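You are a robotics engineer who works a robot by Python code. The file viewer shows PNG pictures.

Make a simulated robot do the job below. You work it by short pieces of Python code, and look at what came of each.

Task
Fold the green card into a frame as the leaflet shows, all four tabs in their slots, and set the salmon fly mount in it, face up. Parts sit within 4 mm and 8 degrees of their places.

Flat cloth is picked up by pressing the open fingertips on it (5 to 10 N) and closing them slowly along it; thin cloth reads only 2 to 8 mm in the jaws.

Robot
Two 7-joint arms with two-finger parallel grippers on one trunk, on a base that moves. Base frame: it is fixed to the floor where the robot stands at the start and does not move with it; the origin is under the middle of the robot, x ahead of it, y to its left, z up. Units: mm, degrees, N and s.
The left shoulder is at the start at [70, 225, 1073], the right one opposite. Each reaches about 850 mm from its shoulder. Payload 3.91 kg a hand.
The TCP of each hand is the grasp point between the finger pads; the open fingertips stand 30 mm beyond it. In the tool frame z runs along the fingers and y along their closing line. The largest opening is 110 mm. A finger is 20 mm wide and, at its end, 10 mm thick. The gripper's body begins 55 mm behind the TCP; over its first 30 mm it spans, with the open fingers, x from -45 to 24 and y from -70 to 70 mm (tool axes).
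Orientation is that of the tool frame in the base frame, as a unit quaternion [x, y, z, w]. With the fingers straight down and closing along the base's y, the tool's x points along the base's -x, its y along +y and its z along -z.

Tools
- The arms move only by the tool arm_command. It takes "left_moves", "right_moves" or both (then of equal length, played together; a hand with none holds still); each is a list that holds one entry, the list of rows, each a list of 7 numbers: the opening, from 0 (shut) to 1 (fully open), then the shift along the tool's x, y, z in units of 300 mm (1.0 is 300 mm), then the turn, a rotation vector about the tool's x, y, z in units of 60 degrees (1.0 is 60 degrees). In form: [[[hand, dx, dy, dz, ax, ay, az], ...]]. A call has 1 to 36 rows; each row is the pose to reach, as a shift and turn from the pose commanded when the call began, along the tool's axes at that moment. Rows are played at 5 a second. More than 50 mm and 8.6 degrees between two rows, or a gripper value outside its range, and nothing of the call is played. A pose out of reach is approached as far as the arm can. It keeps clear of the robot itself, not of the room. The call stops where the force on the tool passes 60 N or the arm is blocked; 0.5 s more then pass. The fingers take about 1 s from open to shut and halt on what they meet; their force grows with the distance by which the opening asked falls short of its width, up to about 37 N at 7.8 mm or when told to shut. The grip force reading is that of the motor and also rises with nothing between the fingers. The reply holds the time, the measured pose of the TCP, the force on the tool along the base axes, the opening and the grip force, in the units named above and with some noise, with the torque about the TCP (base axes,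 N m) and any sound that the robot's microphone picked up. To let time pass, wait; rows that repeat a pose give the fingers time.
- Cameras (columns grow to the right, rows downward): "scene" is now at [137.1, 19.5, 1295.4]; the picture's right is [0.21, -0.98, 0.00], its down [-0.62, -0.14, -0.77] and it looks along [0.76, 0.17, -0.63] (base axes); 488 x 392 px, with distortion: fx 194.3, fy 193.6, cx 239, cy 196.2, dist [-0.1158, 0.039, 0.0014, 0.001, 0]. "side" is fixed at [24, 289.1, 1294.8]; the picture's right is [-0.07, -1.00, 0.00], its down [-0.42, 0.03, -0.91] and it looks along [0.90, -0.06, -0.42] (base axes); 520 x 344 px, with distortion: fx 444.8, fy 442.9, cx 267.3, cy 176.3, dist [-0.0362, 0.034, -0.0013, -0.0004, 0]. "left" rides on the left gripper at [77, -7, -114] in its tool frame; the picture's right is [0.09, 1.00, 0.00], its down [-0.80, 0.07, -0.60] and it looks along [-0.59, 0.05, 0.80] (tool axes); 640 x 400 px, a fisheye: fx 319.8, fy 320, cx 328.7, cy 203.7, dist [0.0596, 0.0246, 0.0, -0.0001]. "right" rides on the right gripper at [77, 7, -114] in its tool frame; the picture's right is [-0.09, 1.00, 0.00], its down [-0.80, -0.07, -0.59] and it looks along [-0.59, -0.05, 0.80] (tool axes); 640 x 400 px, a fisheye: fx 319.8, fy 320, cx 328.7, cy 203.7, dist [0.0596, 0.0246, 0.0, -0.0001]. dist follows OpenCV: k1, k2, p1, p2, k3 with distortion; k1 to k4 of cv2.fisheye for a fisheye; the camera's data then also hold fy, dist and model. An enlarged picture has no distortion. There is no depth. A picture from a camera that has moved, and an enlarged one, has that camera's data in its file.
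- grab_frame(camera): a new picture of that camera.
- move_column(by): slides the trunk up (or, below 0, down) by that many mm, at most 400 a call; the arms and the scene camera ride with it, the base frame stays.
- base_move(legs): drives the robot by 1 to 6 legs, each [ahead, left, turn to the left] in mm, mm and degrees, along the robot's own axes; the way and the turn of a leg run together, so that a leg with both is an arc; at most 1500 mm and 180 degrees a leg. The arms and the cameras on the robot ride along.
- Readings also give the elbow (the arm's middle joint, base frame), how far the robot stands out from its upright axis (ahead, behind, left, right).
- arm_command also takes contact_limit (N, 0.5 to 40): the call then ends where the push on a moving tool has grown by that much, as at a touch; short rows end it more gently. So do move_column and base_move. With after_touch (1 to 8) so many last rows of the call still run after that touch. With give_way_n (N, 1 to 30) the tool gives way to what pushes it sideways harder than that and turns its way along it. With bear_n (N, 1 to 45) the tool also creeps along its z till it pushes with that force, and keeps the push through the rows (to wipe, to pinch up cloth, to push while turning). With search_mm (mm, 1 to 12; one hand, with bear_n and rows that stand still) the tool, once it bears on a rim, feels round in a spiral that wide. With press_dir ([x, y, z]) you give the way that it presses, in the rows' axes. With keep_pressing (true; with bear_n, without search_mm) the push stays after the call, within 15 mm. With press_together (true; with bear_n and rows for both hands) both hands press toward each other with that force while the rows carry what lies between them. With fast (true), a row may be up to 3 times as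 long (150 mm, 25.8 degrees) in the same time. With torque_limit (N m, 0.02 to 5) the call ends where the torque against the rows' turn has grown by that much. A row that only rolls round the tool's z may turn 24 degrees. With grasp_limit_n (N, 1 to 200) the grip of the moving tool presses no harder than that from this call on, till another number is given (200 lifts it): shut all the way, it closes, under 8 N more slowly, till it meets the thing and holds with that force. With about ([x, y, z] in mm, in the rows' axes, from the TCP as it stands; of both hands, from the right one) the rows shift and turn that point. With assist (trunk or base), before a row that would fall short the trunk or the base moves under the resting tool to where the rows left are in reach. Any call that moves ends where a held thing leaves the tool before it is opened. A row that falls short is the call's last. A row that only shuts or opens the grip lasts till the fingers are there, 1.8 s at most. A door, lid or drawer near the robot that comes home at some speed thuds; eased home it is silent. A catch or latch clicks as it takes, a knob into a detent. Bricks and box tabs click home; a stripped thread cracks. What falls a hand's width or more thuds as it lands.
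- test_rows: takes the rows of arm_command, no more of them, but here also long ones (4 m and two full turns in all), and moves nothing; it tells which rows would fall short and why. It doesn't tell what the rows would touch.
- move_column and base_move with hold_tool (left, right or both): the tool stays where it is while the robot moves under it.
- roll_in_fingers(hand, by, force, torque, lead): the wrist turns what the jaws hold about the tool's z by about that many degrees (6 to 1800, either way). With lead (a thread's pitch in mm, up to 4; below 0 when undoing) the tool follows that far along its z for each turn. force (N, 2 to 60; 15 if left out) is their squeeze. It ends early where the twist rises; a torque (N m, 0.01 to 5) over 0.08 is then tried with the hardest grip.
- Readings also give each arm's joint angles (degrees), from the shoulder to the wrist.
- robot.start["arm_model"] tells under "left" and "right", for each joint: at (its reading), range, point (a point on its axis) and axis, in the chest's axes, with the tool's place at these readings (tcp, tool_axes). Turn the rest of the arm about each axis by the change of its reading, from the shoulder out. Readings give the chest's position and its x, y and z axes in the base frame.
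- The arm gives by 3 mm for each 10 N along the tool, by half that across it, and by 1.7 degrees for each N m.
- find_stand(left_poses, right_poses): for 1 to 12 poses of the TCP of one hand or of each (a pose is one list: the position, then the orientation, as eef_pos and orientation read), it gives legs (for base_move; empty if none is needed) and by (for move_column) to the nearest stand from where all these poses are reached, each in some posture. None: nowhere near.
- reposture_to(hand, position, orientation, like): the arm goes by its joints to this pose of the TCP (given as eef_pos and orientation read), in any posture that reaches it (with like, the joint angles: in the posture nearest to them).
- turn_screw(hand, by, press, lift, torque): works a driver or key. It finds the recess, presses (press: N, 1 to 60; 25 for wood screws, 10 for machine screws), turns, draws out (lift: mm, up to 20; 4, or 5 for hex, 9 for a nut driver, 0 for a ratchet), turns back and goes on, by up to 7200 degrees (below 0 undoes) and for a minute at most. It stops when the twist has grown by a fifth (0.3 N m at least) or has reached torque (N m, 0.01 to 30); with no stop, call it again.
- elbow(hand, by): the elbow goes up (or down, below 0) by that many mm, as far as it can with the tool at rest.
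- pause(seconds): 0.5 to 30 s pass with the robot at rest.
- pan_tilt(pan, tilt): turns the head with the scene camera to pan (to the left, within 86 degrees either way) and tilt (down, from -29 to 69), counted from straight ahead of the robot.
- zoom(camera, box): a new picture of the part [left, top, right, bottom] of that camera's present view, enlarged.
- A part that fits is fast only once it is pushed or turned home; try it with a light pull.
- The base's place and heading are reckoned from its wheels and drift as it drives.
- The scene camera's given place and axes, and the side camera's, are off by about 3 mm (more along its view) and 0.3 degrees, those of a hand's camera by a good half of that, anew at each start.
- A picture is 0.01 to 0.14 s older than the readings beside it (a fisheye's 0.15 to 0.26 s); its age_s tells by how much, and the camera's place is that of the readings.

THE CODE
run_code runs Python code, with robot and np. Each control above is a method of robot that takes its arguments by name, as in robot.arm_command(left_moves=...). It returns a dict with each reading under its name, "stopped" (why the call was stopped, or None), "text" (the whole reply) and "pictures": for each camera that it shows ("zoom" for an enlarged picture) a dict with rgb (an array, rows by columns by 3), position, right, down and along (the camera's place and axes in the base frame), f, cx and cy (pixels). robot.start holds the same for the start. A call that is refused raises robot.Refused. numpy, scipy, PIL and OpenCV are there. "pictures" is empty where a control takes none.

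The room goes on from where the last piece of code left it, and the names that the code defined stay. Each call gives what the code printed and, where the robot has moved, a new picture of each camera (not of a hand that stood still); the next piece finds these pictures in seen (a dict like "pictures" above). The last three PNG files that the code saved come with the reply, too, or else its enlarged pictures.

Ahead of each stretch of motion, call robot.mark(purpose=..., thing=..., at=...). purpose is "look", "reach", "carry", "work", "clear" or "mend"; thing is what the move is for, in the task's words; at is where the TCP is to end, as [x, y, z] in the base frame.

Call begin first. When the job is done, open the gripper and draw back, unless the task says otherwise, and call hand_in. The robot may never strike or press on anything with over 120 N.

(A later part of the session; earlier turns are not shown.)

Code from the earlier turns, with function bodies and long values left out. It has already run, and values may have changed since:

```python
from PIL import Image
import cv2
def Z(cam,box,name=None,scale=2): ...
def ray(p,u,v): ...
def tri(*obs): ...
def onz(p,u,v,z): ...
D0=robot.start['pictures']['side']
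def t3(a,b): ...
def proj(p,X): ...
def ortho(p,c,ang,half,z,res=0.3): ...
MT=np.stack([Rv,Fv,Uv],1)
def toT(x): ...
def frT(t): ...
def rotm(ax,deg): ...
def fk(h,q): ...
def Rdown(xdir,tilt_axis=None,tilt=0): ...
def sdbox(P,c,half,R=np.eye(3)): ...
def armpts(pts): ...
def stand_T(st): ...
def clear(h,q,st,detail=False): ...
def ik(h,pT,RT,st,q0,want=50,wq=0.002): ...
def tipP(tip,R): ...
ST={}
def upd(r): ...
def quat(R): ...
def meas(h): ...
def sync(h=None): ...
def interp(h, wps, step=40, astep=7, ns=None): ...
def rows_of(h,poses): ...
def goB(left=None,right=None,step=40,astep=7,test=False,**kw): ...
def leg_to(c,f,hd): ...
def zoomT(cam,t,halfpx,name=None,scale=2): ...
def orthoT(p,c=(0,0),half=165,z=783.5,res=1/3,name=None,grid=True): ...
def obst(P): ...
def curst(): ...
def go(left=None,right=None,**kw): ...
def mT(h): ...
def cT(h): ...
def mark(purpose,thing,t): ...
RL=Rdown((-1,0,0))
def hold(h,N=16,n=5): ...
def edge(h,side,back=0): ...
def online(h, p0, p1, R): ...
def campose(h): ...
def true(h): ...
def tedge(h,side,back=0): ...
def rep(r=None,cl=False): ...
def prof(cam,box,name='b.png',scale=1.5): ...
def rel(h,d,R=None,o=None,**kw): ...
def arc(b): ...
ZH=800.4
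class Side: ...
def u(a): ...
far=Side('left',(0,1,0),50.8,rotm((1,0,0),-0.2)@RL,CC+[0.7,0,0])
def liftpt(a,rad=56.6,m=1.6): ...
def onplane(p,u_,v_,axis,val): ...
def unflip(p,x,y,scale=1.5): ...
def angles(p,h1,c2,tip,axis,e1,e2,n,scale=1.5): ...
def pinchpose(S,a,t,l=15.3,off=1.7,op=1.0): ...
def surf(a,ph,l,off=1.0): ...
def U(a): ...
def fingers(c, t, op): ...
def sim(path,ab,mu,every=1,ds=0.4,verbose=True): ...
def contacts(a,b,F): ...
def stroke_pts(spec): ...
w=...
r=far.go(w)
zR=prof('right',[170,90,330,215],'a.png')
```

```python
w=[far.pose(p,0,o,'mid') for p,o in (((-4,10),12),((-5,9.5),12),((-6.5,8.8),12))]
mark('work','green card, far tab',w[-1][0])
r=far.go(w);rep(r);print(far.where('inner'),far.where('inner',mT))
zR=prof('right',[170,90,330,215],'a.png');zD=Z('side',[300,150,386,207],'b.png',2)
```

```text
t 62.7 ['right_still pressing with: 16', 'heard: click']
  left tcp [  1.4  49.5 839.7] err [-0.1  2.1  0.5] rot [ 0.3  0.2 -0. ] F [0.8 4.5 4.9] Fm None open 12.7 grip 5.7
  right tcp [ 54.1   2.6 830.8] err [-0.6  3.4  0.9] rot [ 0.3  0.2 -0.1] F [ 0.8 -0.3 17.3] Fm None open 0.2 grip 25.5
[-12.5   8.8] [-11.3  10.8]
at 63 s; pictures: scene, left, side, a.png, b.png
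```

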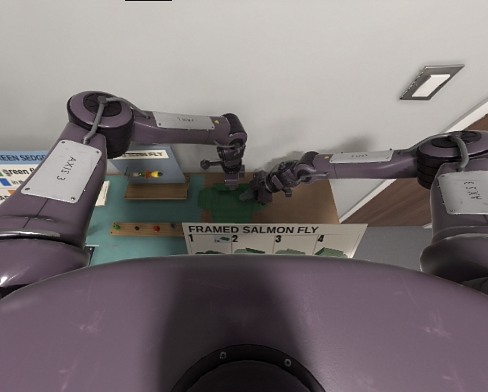

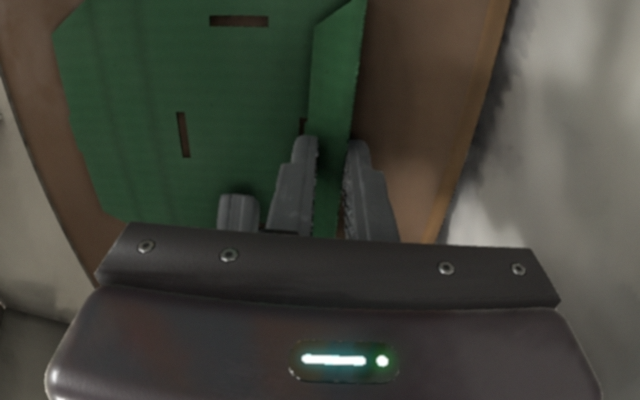

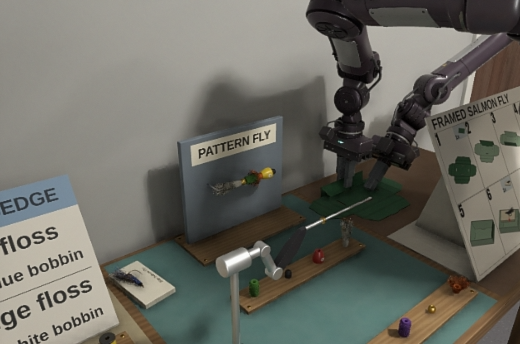

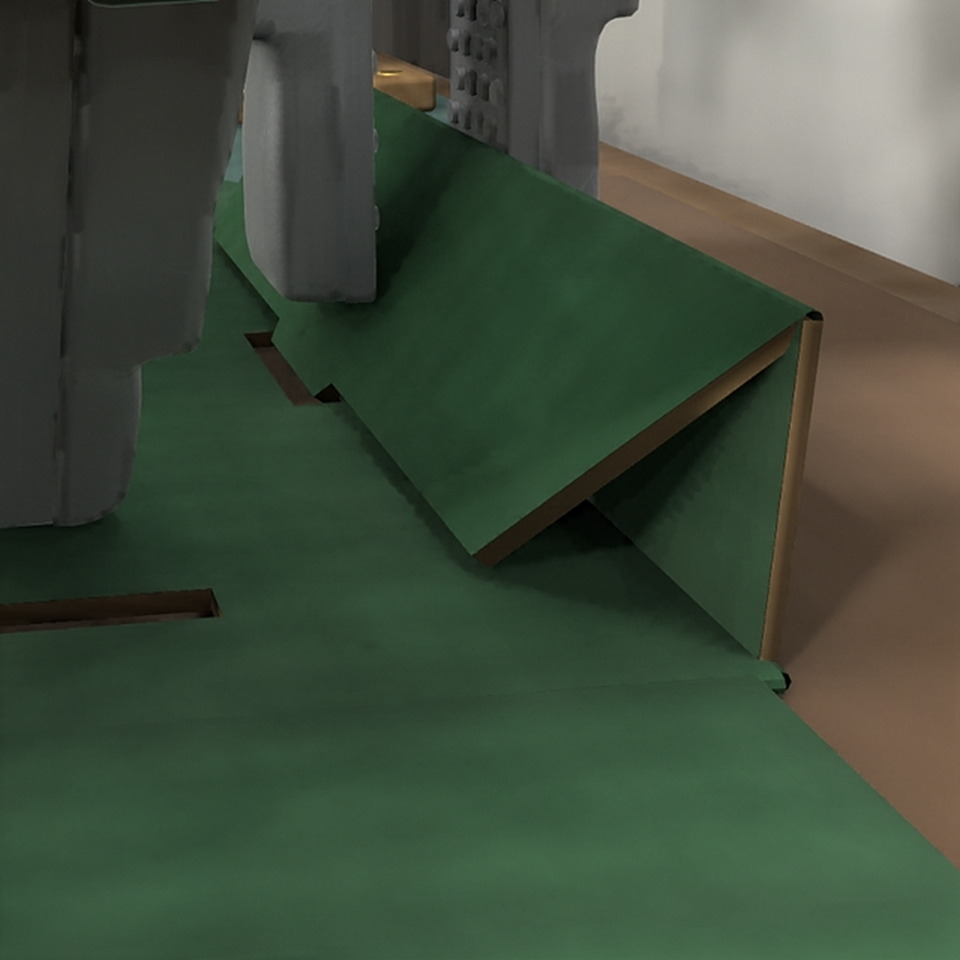

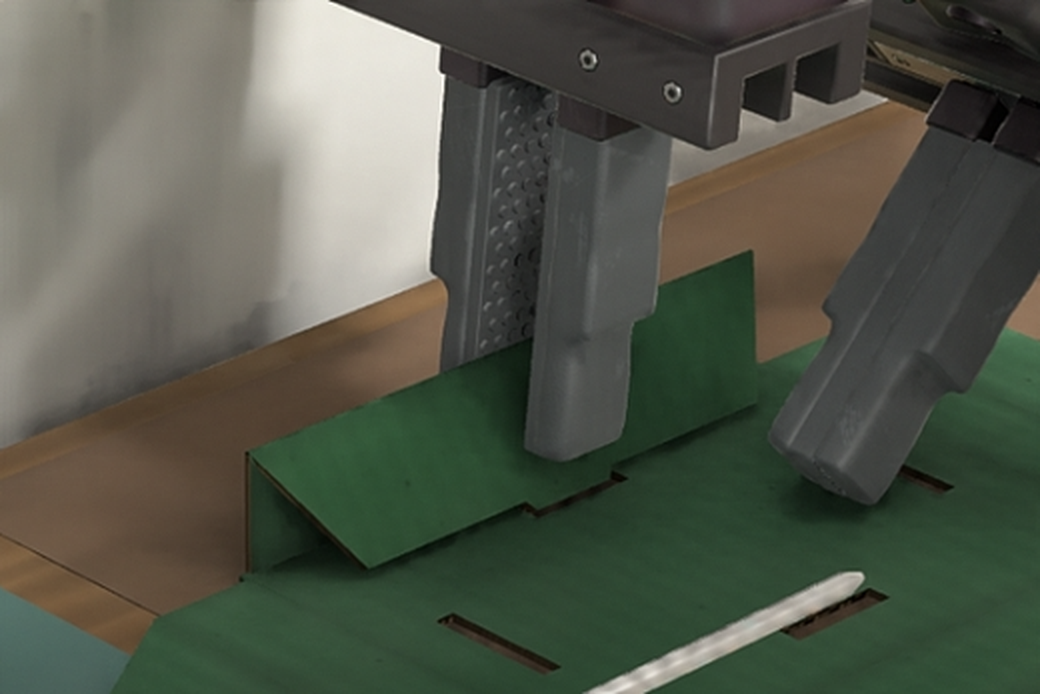

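```python
near=Side('left',(0,-1,0),50.8,rotm((1,0,0),-0.2)@RL,(1.5,3.0,ZH))
w=[far.pose(p,0,o,'mid') for p,o in (((-4.5,10),26),((-4.5,11.5),26),((-4.5,20),30),((-5,36),40),((-25,42),65),((-55,38),90),((-85,28),110))]+[near.pose((61,8),-1.4,110)]
mark('reach','green card, near long side',w[-1][0])
r=far.go(w);rep(r,True);print(near.where(),near.where('outer',mT))
zR=prof('right',[170,90,330,215],'a.png');zL=Z('left',[130,0,540,230],'c.png',1.5)
```

```text
t 64.7 ['right_still pressing with: 16']
  left tcp [ -0.7 -54.  840.4] err [-2.2  0.4  0.9] rot [ 0.2 -0.1 -0.2] F [-0.9  0.1 -0.5] Fm None open 109.8 grip 0.1
      [87.0, 14.0, -119.1, 97.0, -60.2, -8.1, 81.7] {'leaf': 89, 'wedge': 74, 'pat': 164, 'wall': 141, 'vise': 194, 'recipe': 385, 'tuft': 178}
  right tcp [ 54.2   2.7 830.8] err [-0.6  3.4  0.9] rot [ 0.3  0.1 -0.1] F [ 1.3  1.  16.2] Fm None open 0.2 grip 26.4
      [78.8, 34.2, -122.8, 90.3, -15.1, 14.6, 57.2] {'leaf': 82, 'wedge': 109, 'pat': 298, 'wall': 88, 'vise': 432, 'recipe': 714, 'tuft': 316}
[61.  8.] [60.3  7.7]
at 65 s; pictures: scene, left, side, a.png, c.png
```

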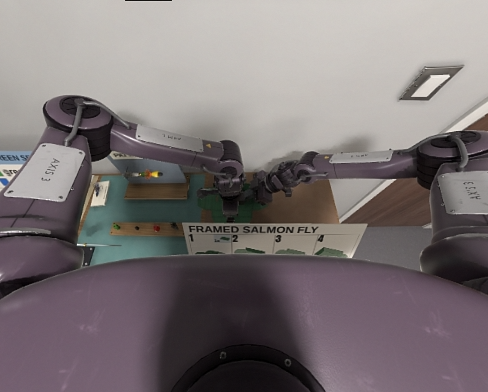

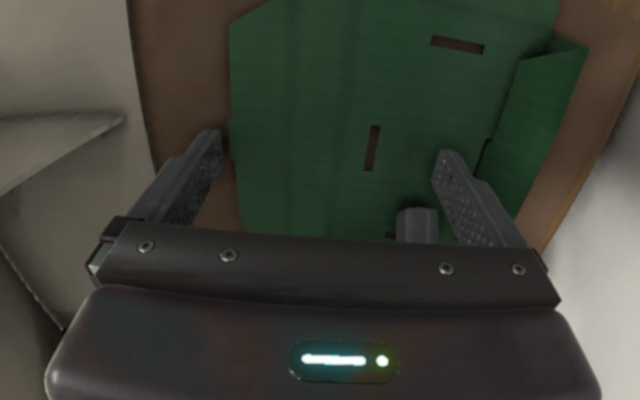

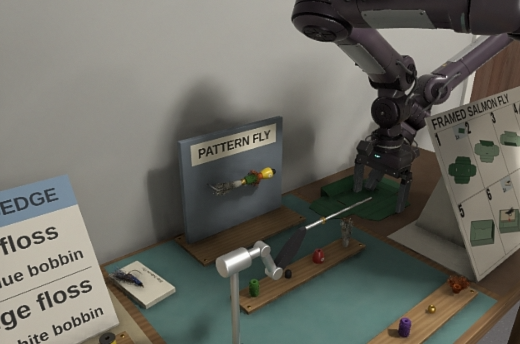

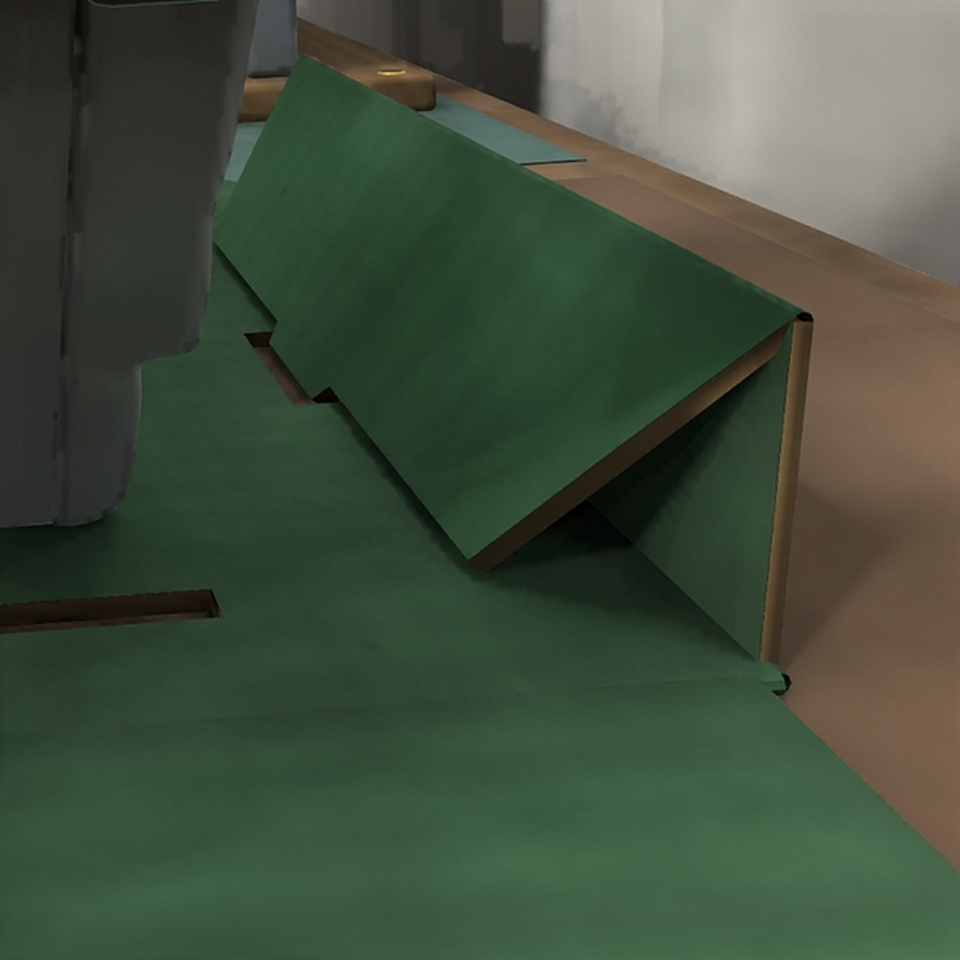

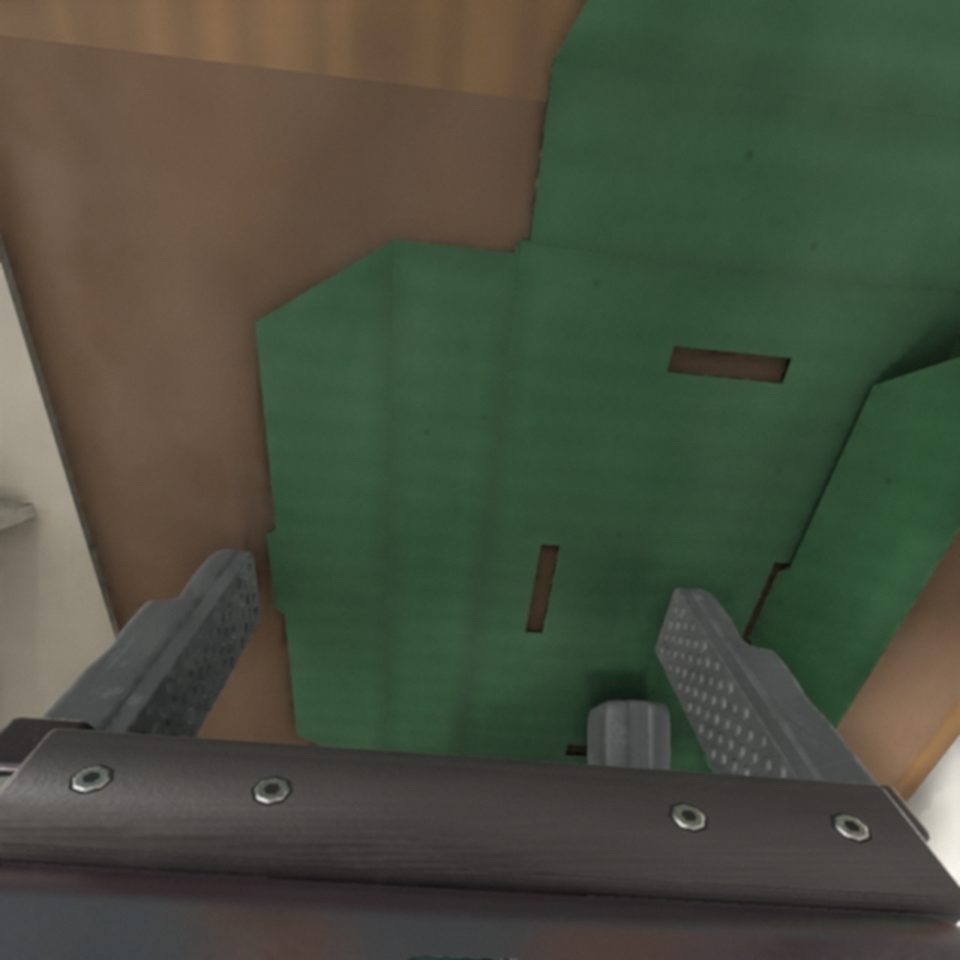

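```python
w=[near.pose(p,-1.3,110) for p in ((60.5,3),(60,0),(59.3,-1.2),(58,-1.2),(56.8,-1.2))]
mark('reach','green card, near long side',w[-1][0])
r=near.go(w);rep(r);print(near.where(),near.where('outer',mT),np.array(ST['left_ft_torque'])@MT*1000)
zR=prof('right',[470,135,560,195],'a.png');zL=Z('left',[175,110,265,180],'c.png',1.5)
```

```text
t 65.8 ['right_still pressing with: 16']
  left tcp [  0.8 -51.7 829.9] err [-0.7 -1.5 -0.3] rot [-0.4 -0.1 -0.3] F [-0.6 -2.4  4.4] Fm None open 109.8 grip 0.5
  right tcp [ 54.2   2.5 830.8] err [-0.6  3.3  0.9] rot [ 0.4  0.1 -0.2] F [ 1.   1.5 16.6] Fm None open 0.2 grip 25.7
[56.8 -1.2] [58.6 -0.4] [-226.6   27.4  -20. ]
at 66 s; pictures: scene, left, side, a.png, c.png
```

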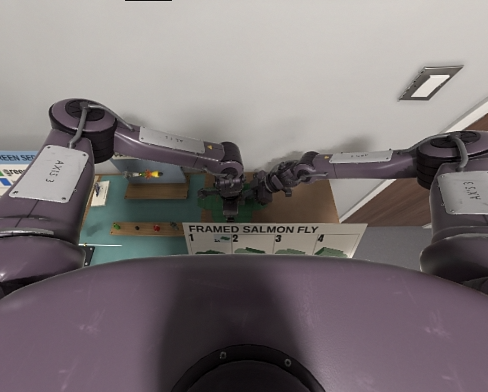

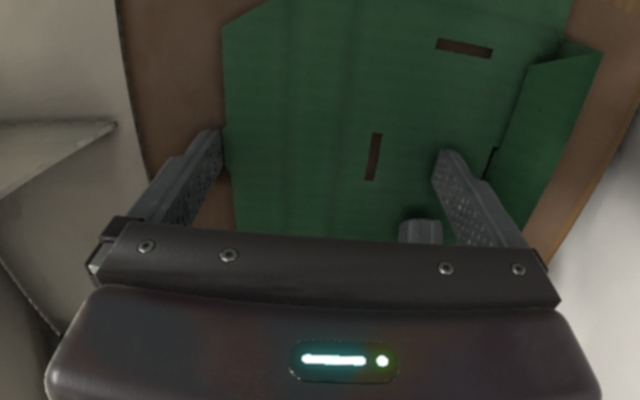

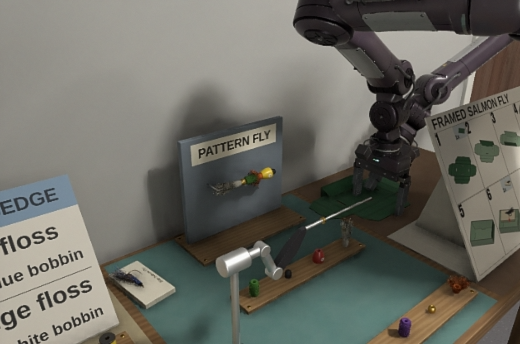

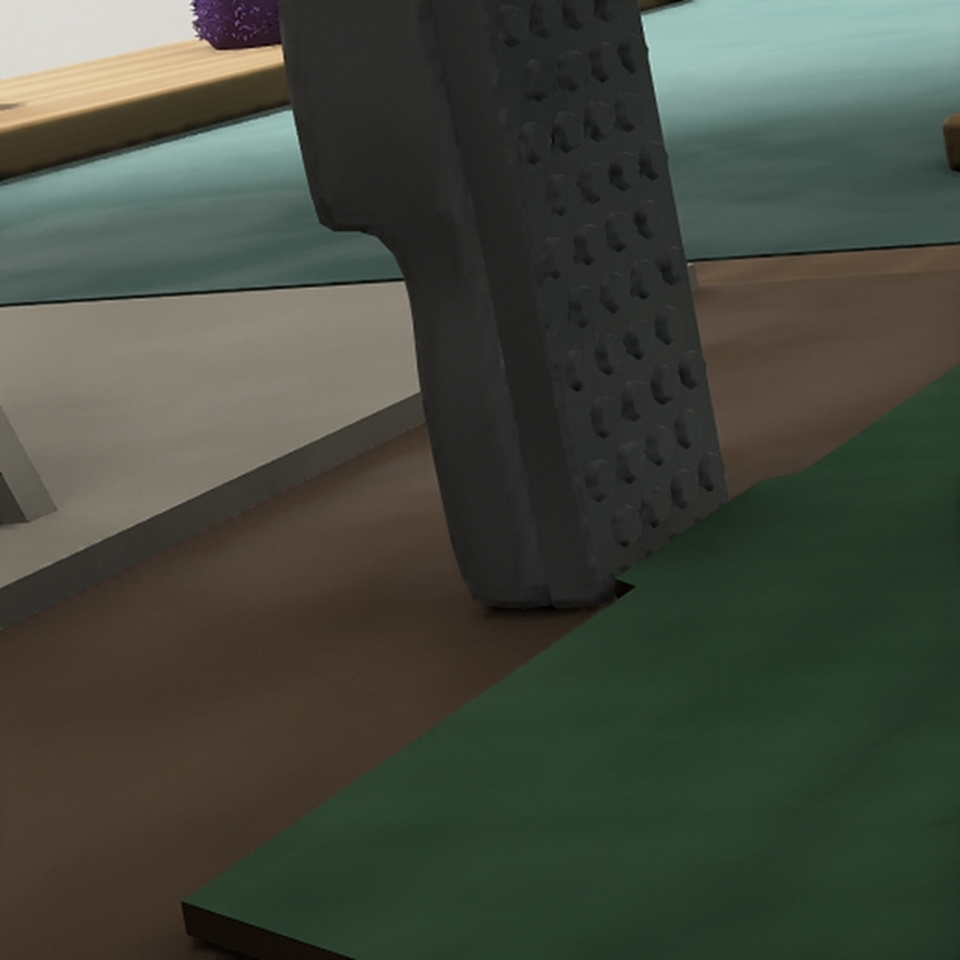

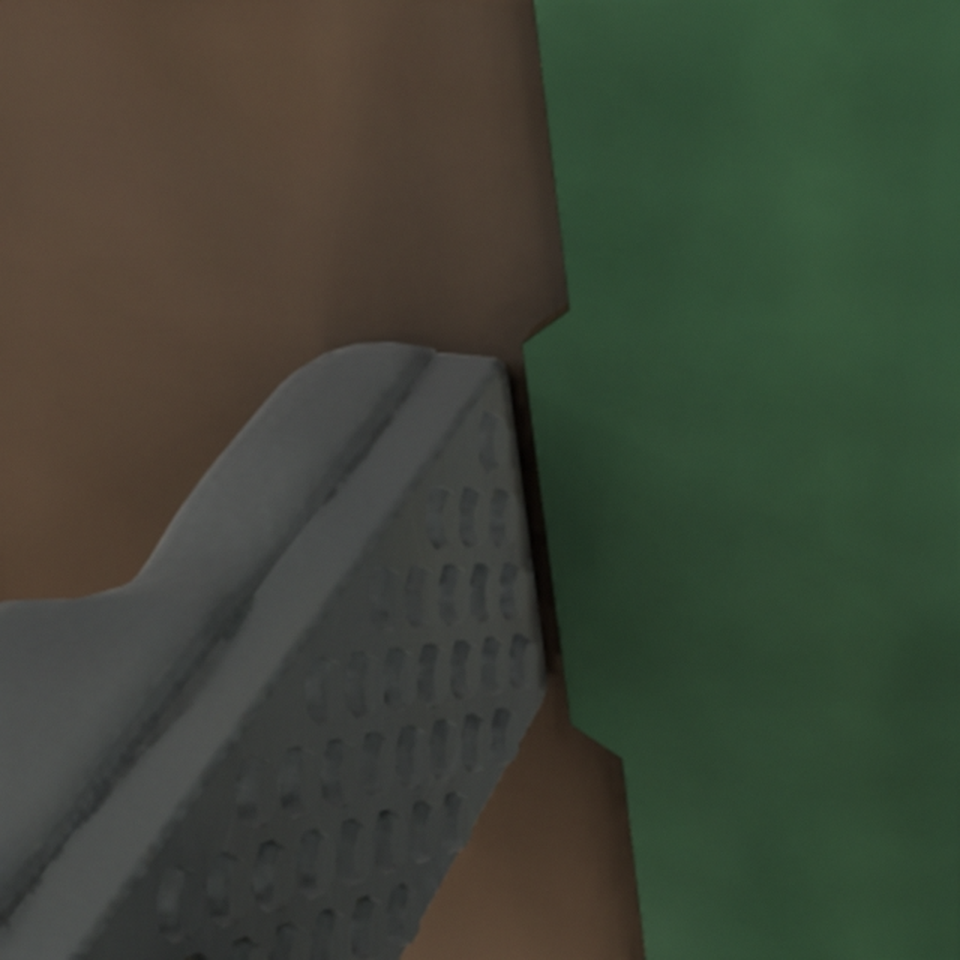

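```python
w=[near.pose(p,-1.3,110) for p in ((55.6,-0.8),(55.6,0.8),(55.5,2.5),(55.4,4.5))]
mark('work','green card, near long side',w[-1][0])
r=near.go(w);rep(r);print(near.where(),near.where('outer',mT),np.array(ST['left_ft_torque'])@MT*1000)
zR=prof('right',[470,135,560,195],'a.png');zL=Z('left',[175,110,265,180],'c.png',1.5)
```

```text
t 66.8 ['right_still pressing with: 16']
  left tcp [ -0.8 -51.6 834.7] err [-2.3 -2.8 -1.3] rot [-0.3 -0.  -0.3] F [-1.2 -4.1 -0.7] Fm None open 109.8 grip 0.6
  right tcp [ 54.2   2.6 830.8] err [-0.5  3.4  0.9] rot [ 0.4  0.1 -0.2] F [ 1.9  0.6 16.6] Fm None open 0.2 grip 25.6
[55.4  4.5] [57.6  3.4] [-120.8   37.5  -20. ]
at 67 s; pictures: scene, left, side, a.png, c.png
```

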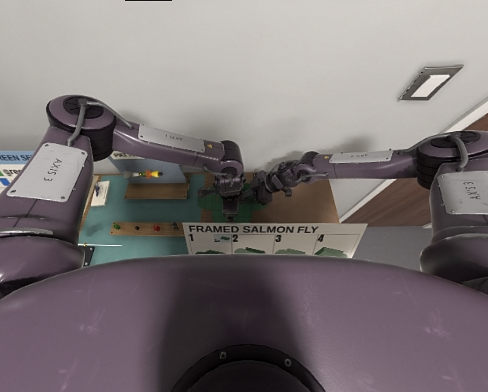

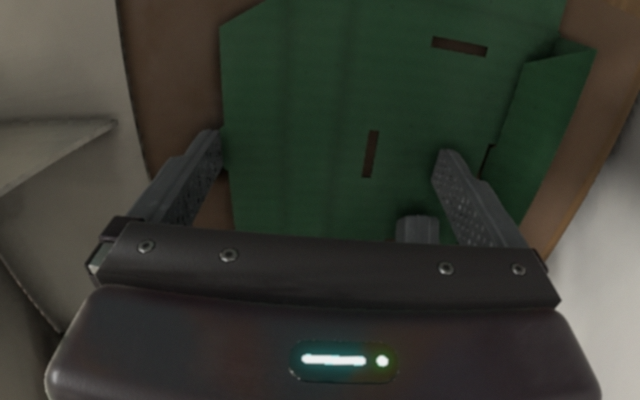

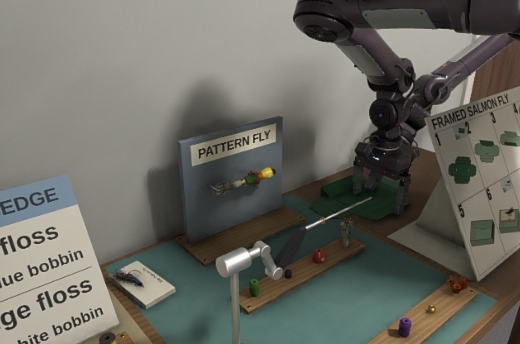

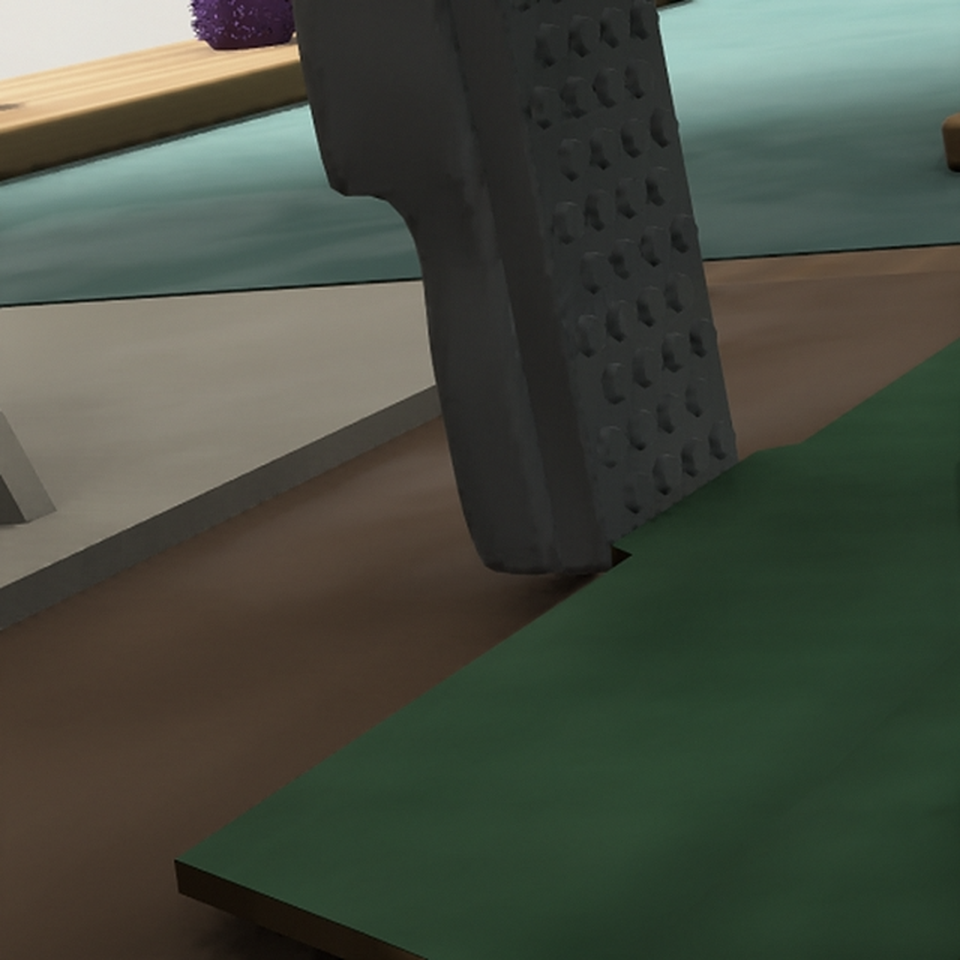

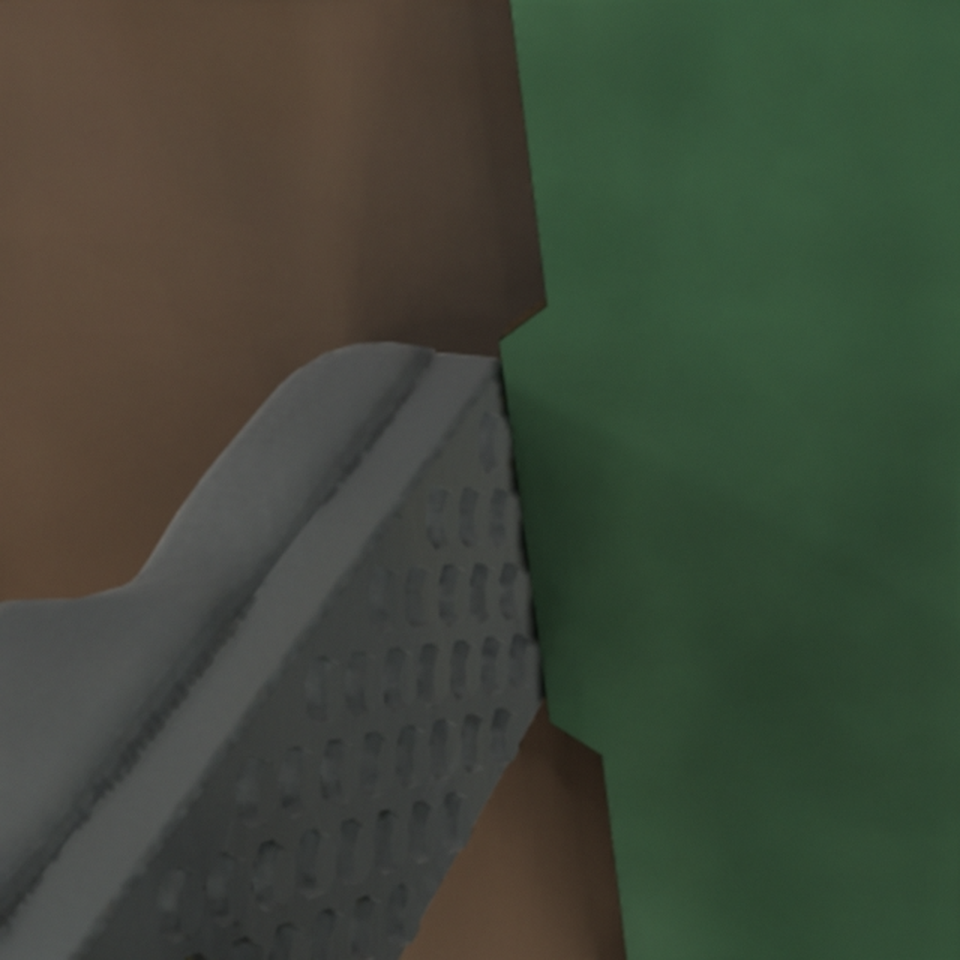

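```python
near.H[1]+=0.4
w=[near.pose(liftpt(a,56.2,-0.6),-1.3,110) for a in (8,13,19,26,33,40,47,52,56)]
w+=[near.pose(p,0,o,'mid') for p,o in (((-17,52),105),((5,55),80),((30,55),55),((55,52),34),((75,46),34),((84,38),34))]
mark('work','green card, near long side',w[-1][0])
r=near.go(w);rep(r,True);print(near.where('innerback'))
zR=prof('right',[345,60,565,215],'a.png');zD=Z('side',[320,150,430,230],'b.png',2)
```

```text
t 70.2 ['right_still pressing with: 16']
  left tcp [   0.3 -131.4  867.3] err [-1.2 -0.1 -1.1] rot [-0.   0.  -0.3] F [ 0.3 -0.6  0. ] Fm None open 33.9 grip 0.1
      [89.0, 15.3, -117.8, 112.6, -64.2, -11.6, 94.5] {'leaf': 12, 'wedge': 1, 'pat': 200, 'wall': 174, 'vise': 200, 'recipe': 385, 'tuft': 183}
  right tcp [ 54.1   2.8 830.8] err [-0.6  3.5  0.9] rot [ 0.2  0.  -0.1] F [ 1.4 -0.1 15. ] Fm None open 0.2 grip 25.9
      [78.9, 34.1, -122.8, 90.3, -15.3, 14.7, 57.3] {'leaf': 81, 'wedge': 108, 'pat': 298, 'wall': 89, 'vise': 432, 'recipe': 714, 'tuft': 316}
[57.  37.9]
at 70 s; pictures: scene, left, side, a.png, b.png
```

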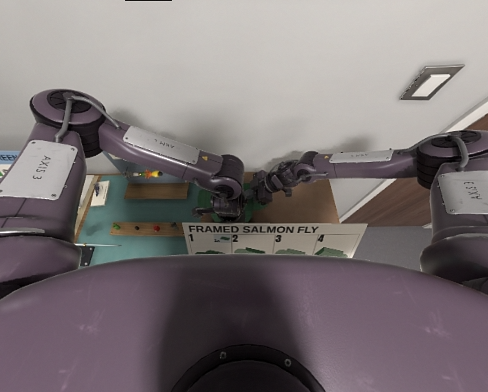

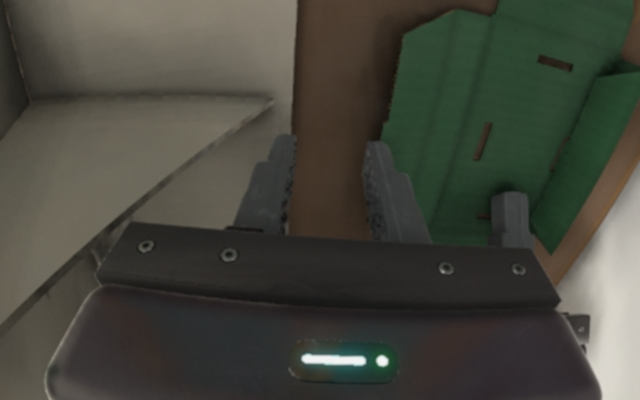

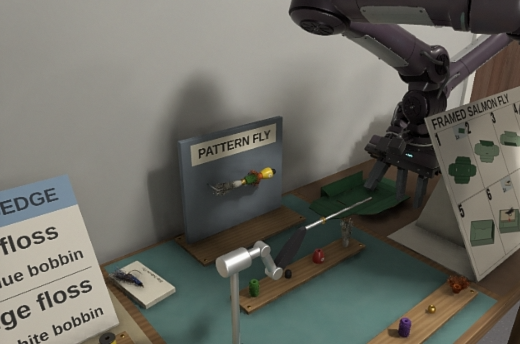

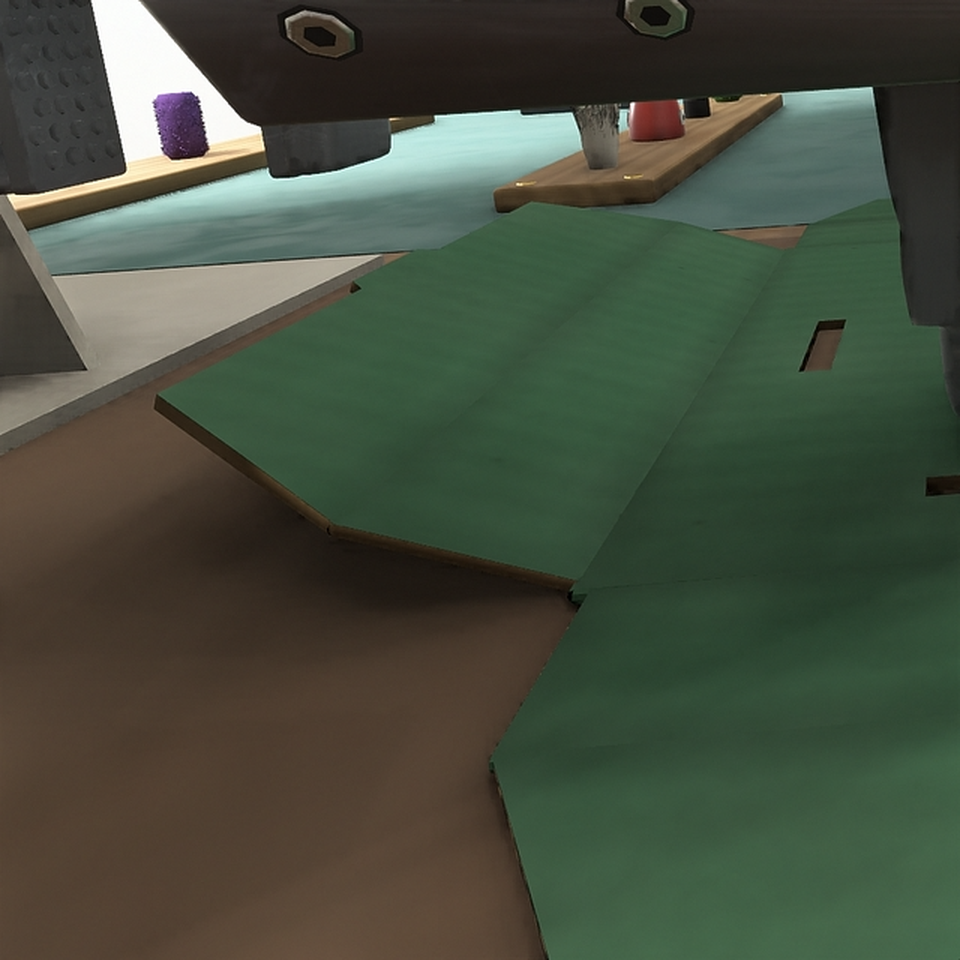

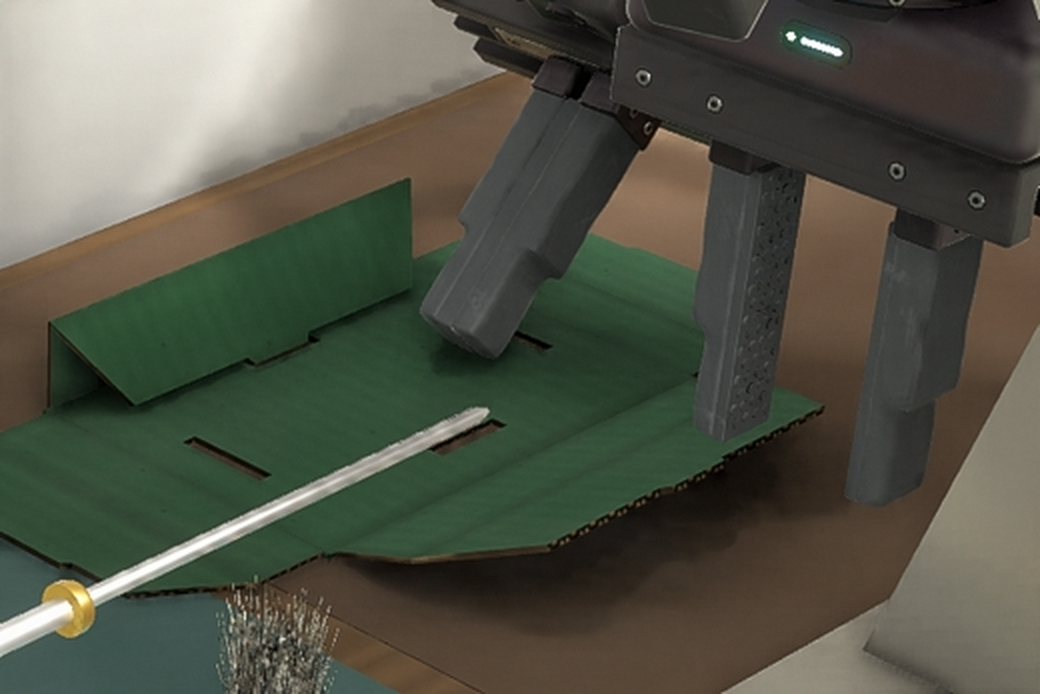

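```python
angles(zR,(577,586),(330,529),(157,401),0,75.5,59,(0,-1,0))
def pathclear(h,w):
    q=np.array(ST[h+'_joint angles']);out=[]
    for p,R,o in w:
        q,e,c=ik(h,p,R,curst(),q,want=-1000);d=clear(h,q,curst(),True);out.append((round(float(e),1),d['leaf'],d['pat'],d['wall']))
    return out
print(pathclear('left',[near.pose(p,t,34,'innerback') for p,t in (((57,38),0),((58,28),5),((58,11),7),((54,11),7),((45,28),6),((30,44),3),((10,52),0))]))
L=seen['left'];S=seen['scene']
print('leaf top',toT(tri((S,184,224),(D0,1277/3,353/3))[0]))
a=cv2.absdiff(cv2.cvtColor(seen['side']['rgb'],cv2.COLOR_RGB2GRAY),cv2.cvtColor(D0['rgb'],cv2.COLOR_RGB2GRAY))
Image.fromarray(np.hstack([D0['rgb'][70:300,380:],seen['side']['rgb'][70:300,380:]])).resize((1120,920),Image.LANCZOS).save('a.png')
zS=Z('scene',[175,150,275,240],'b.png')
```

```text
hinge [ 75.5 -49.  801.4] wall [24.5  8.8] 26.0 a 19.8
slope 28.6 phi 20.4 b 0.6 shoulder [51.3 18.8]
[(0.0, 15, 199, 174), (0.0, 34, 188, 175), (0.0, 46, 176, 175), (0.0, 50, 175, 175), (0.0, 51, 183, 173), (0.0, 53, 192, 172), (0.0, 61, 195, 166)]
leaf top [ -87.1 -194.8 1060.9]
at 70 s; pictures: a.png, b.png
```

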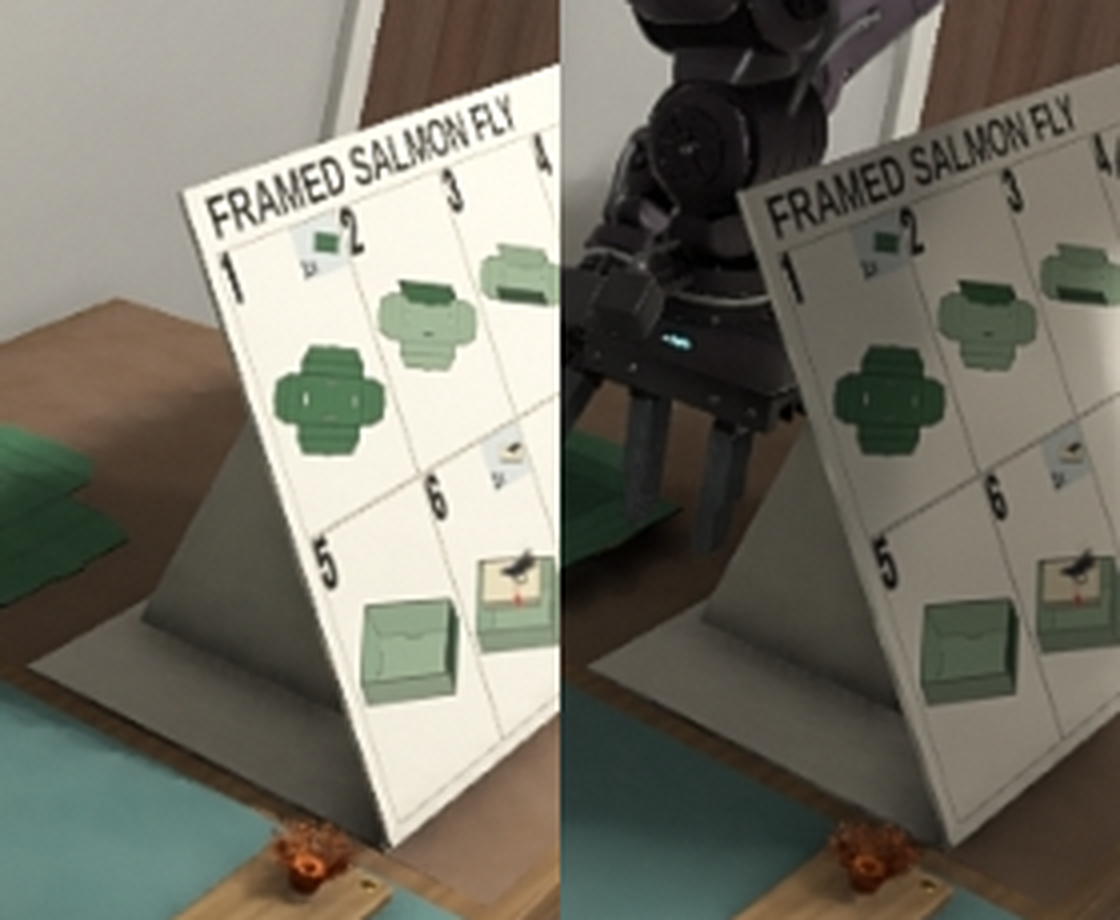

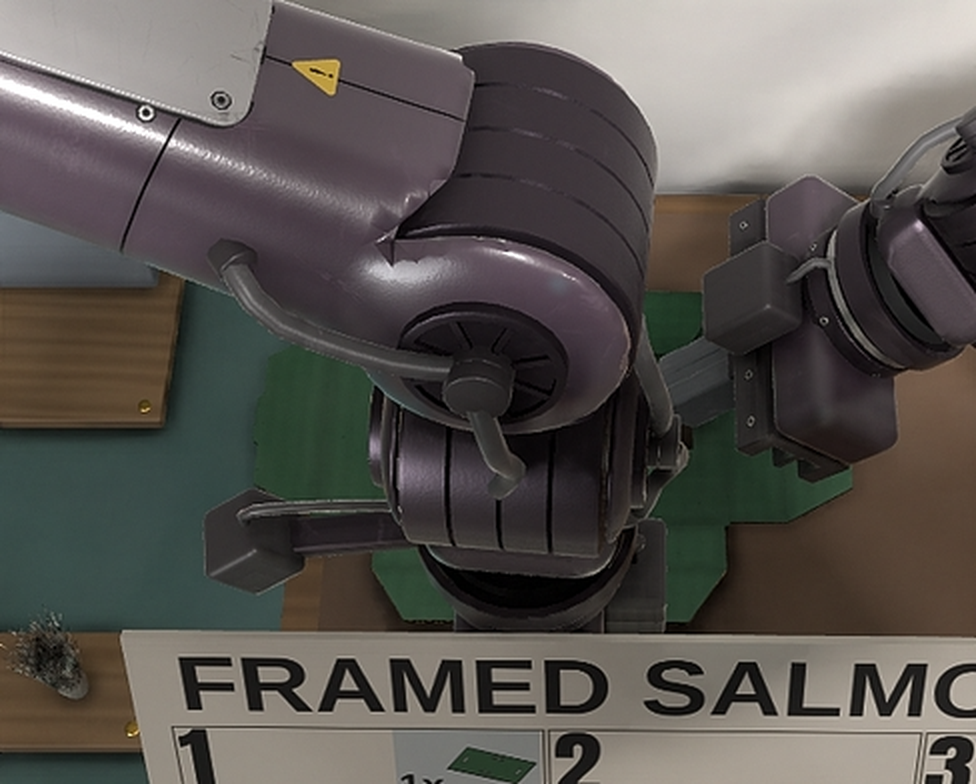

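```python
def sweep(S,a0,t0=6,op=34):
    w=[]
    T=57.8*u(a0);m0=min(9,T[1]-3)
    w+=[S.pose((T[0]+4.5,T[1]+6),t0*0.8,op,'innerback'),S.pose((T[0]+4,T[1]-m0+1),t0,op,'innerback'),S.pose((T[0]+0.5,T[1]-m0),t0,op,'innerback')]
    for s in np.linspace(0,1,8)[1:]:
        a=a0+(70-a0)*s;m=m0+(5-m0)*s;t=t0*(1-s);T=57.7*u(a)+u(a-90)
        w.append(S.pose((T[0]-1.5+m*np.tan(np.radians(t)),T[1]-m),t,op,'innerback'))
    for a,b in ((73,15),(82,24),(89,35),(94,48),(96,62),(95,76),(91,89)): w.append(S.pose(surf(a,a+b,28,0 if a+b<175 else 0.3),0,op,'innerback'))
    w.append(S.pose(surf(88,194,18.5,0.3),0,op,'inner'))
    return w
w=sweep(near,20)
mark('work','green card, near long side',w[-1][0])
r=near.go(w);rep(r,True);print(near.where('inner'),near.where('inner',mT))
zR=prof('right',[330,70,510,205],'a.png');zL=Z('left',[190,0,410,220],'c.png',1.5)
```

```text
t 74.3 ['right_still pressing with: 16']
  left tcp [  2.  -47.5 856. ] err [ 0.5 -0.3  4.1] rot [ 1.2 -0.1 -0.2] F [-1.2 -2.5 18.1] Fm None open 33.4 grip 0.1
      [89.5, 14.0, -118.1, 97.2, -61.8, -5.1, 81.9] {'leaf': 93, 'wedge': 81, 'pat': 174, 'wall': 137, 'vise': 200, 'recipe': 391, 'tuft': 189}
  right tcp [ 54.1   2.9 830.8] err [-0.6  3.7  0.9] rot [-0.2  0.1 -0.1] F [ 0.8  1.6 16. ] Fm None open 0.2 grip 25.9
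      [79.0, 34.0, -122.5, 89.9, -15.7, 15.4, 57.6] {'leaf': 81, 'wedge': 108, 'pat': 298, 'wall': 88, 'vise': 432, 'recipe': 714, 'tuft': 316}
[-17.1  21.5] [-18.3  27.2]
at 75 s; pictures: scene, left, side, a.png, c.png
```

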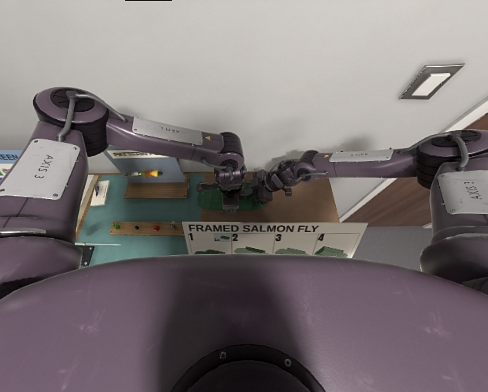

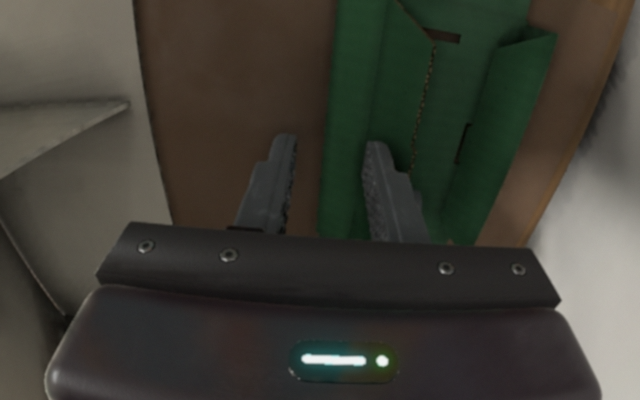

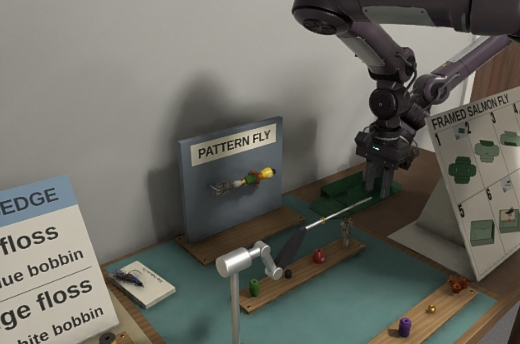

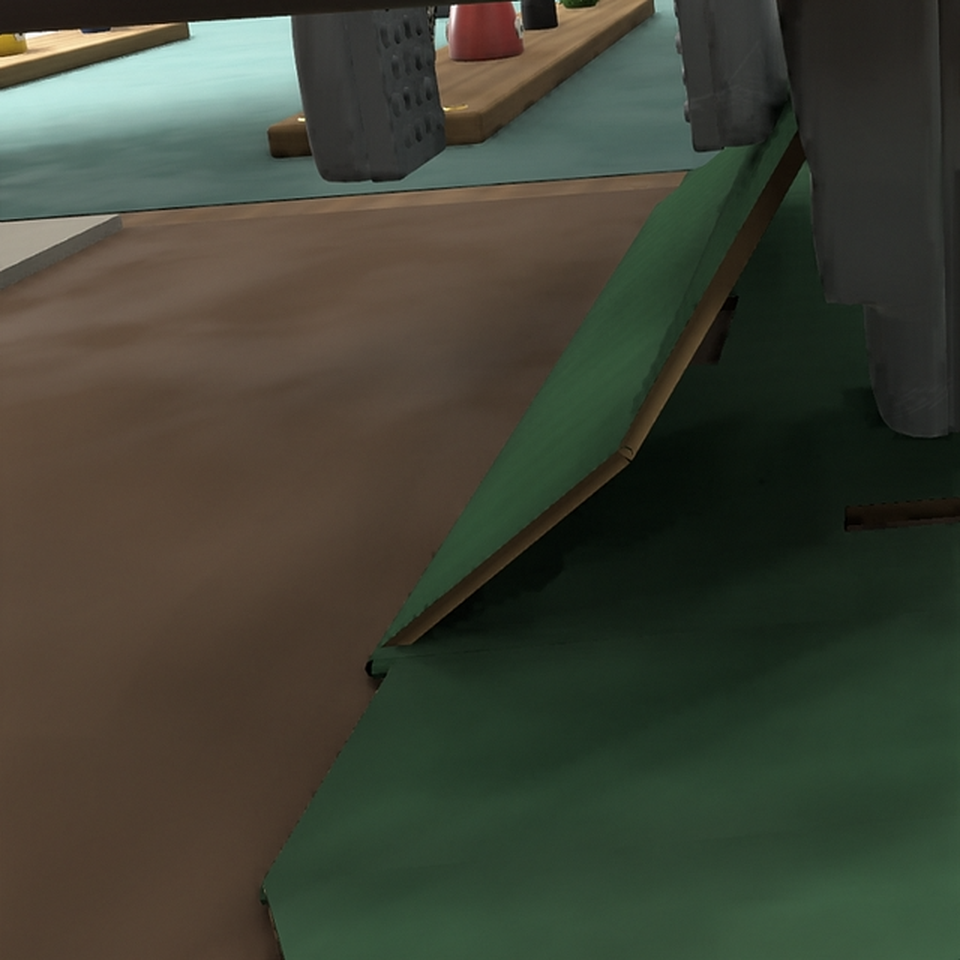

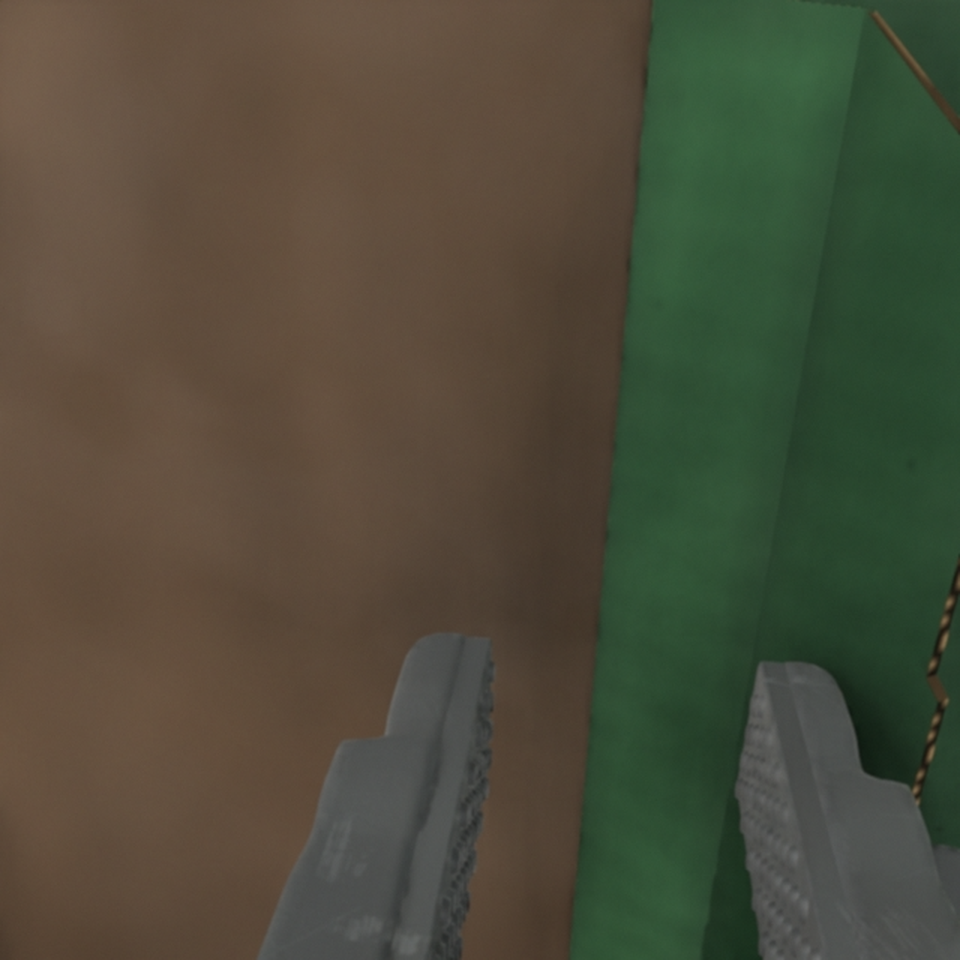

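```python
angles(zR,(392,648),(628,455),None,0,75.5,59,(0,-1,0))
w=[near.pose(p,0,34,'mid') for p in ((1,28),(6,37),(12,48),(16,57),(18,63))]
mark('mend','green card, near long side',w[-1][0])
r=near.go(w);rep(r,True)
zR=prof('right',[330,60,550,235],'a.png');zD=Z('side',[320,150,430,230],'b.png',2)
```

```text
hinge [ 75.5 -47.9 801.9] wall [-20.4  14.8] 25.2 a 144.1
t 75.9 ['right_still pressing with: 16']
  left tcp [  0.8 -66.6 893.4] err [-0.7 -1.3 -0. ] rot [ 0.2 -0.  -0.2] F [-0.3 -0.2 -0.2] Fm None open 33.6 grip 0.1
      [93.3, 16.1, -115.6, 104.4, -65.3, -3.4, 86.6] {'leaf': 77, 'wedge': 72, 'pat': 187, 'wall': 154, 'vise': 213, 'recipe': 395, 'tuft': 204}
  right tcp [ 54.1   2.7 830.9] err [-0.6  3.5  1. ] rot [ 0.3  0.1 -0.1] F [ 2.3  0.6 16.5] Fm None open 0.2 grip 25.8
      [78.8, 34.2, -122.7, 90.4, -15.3, 14.5, 57.1] {'leaf': 81, 'wedge': 108, 'pat': 298, 'wall': 90, 'vise': 431, 'recipe': 714, 'tuft': 316}
at 76 s; pictures: scene, left, side, a.png, b.png
```

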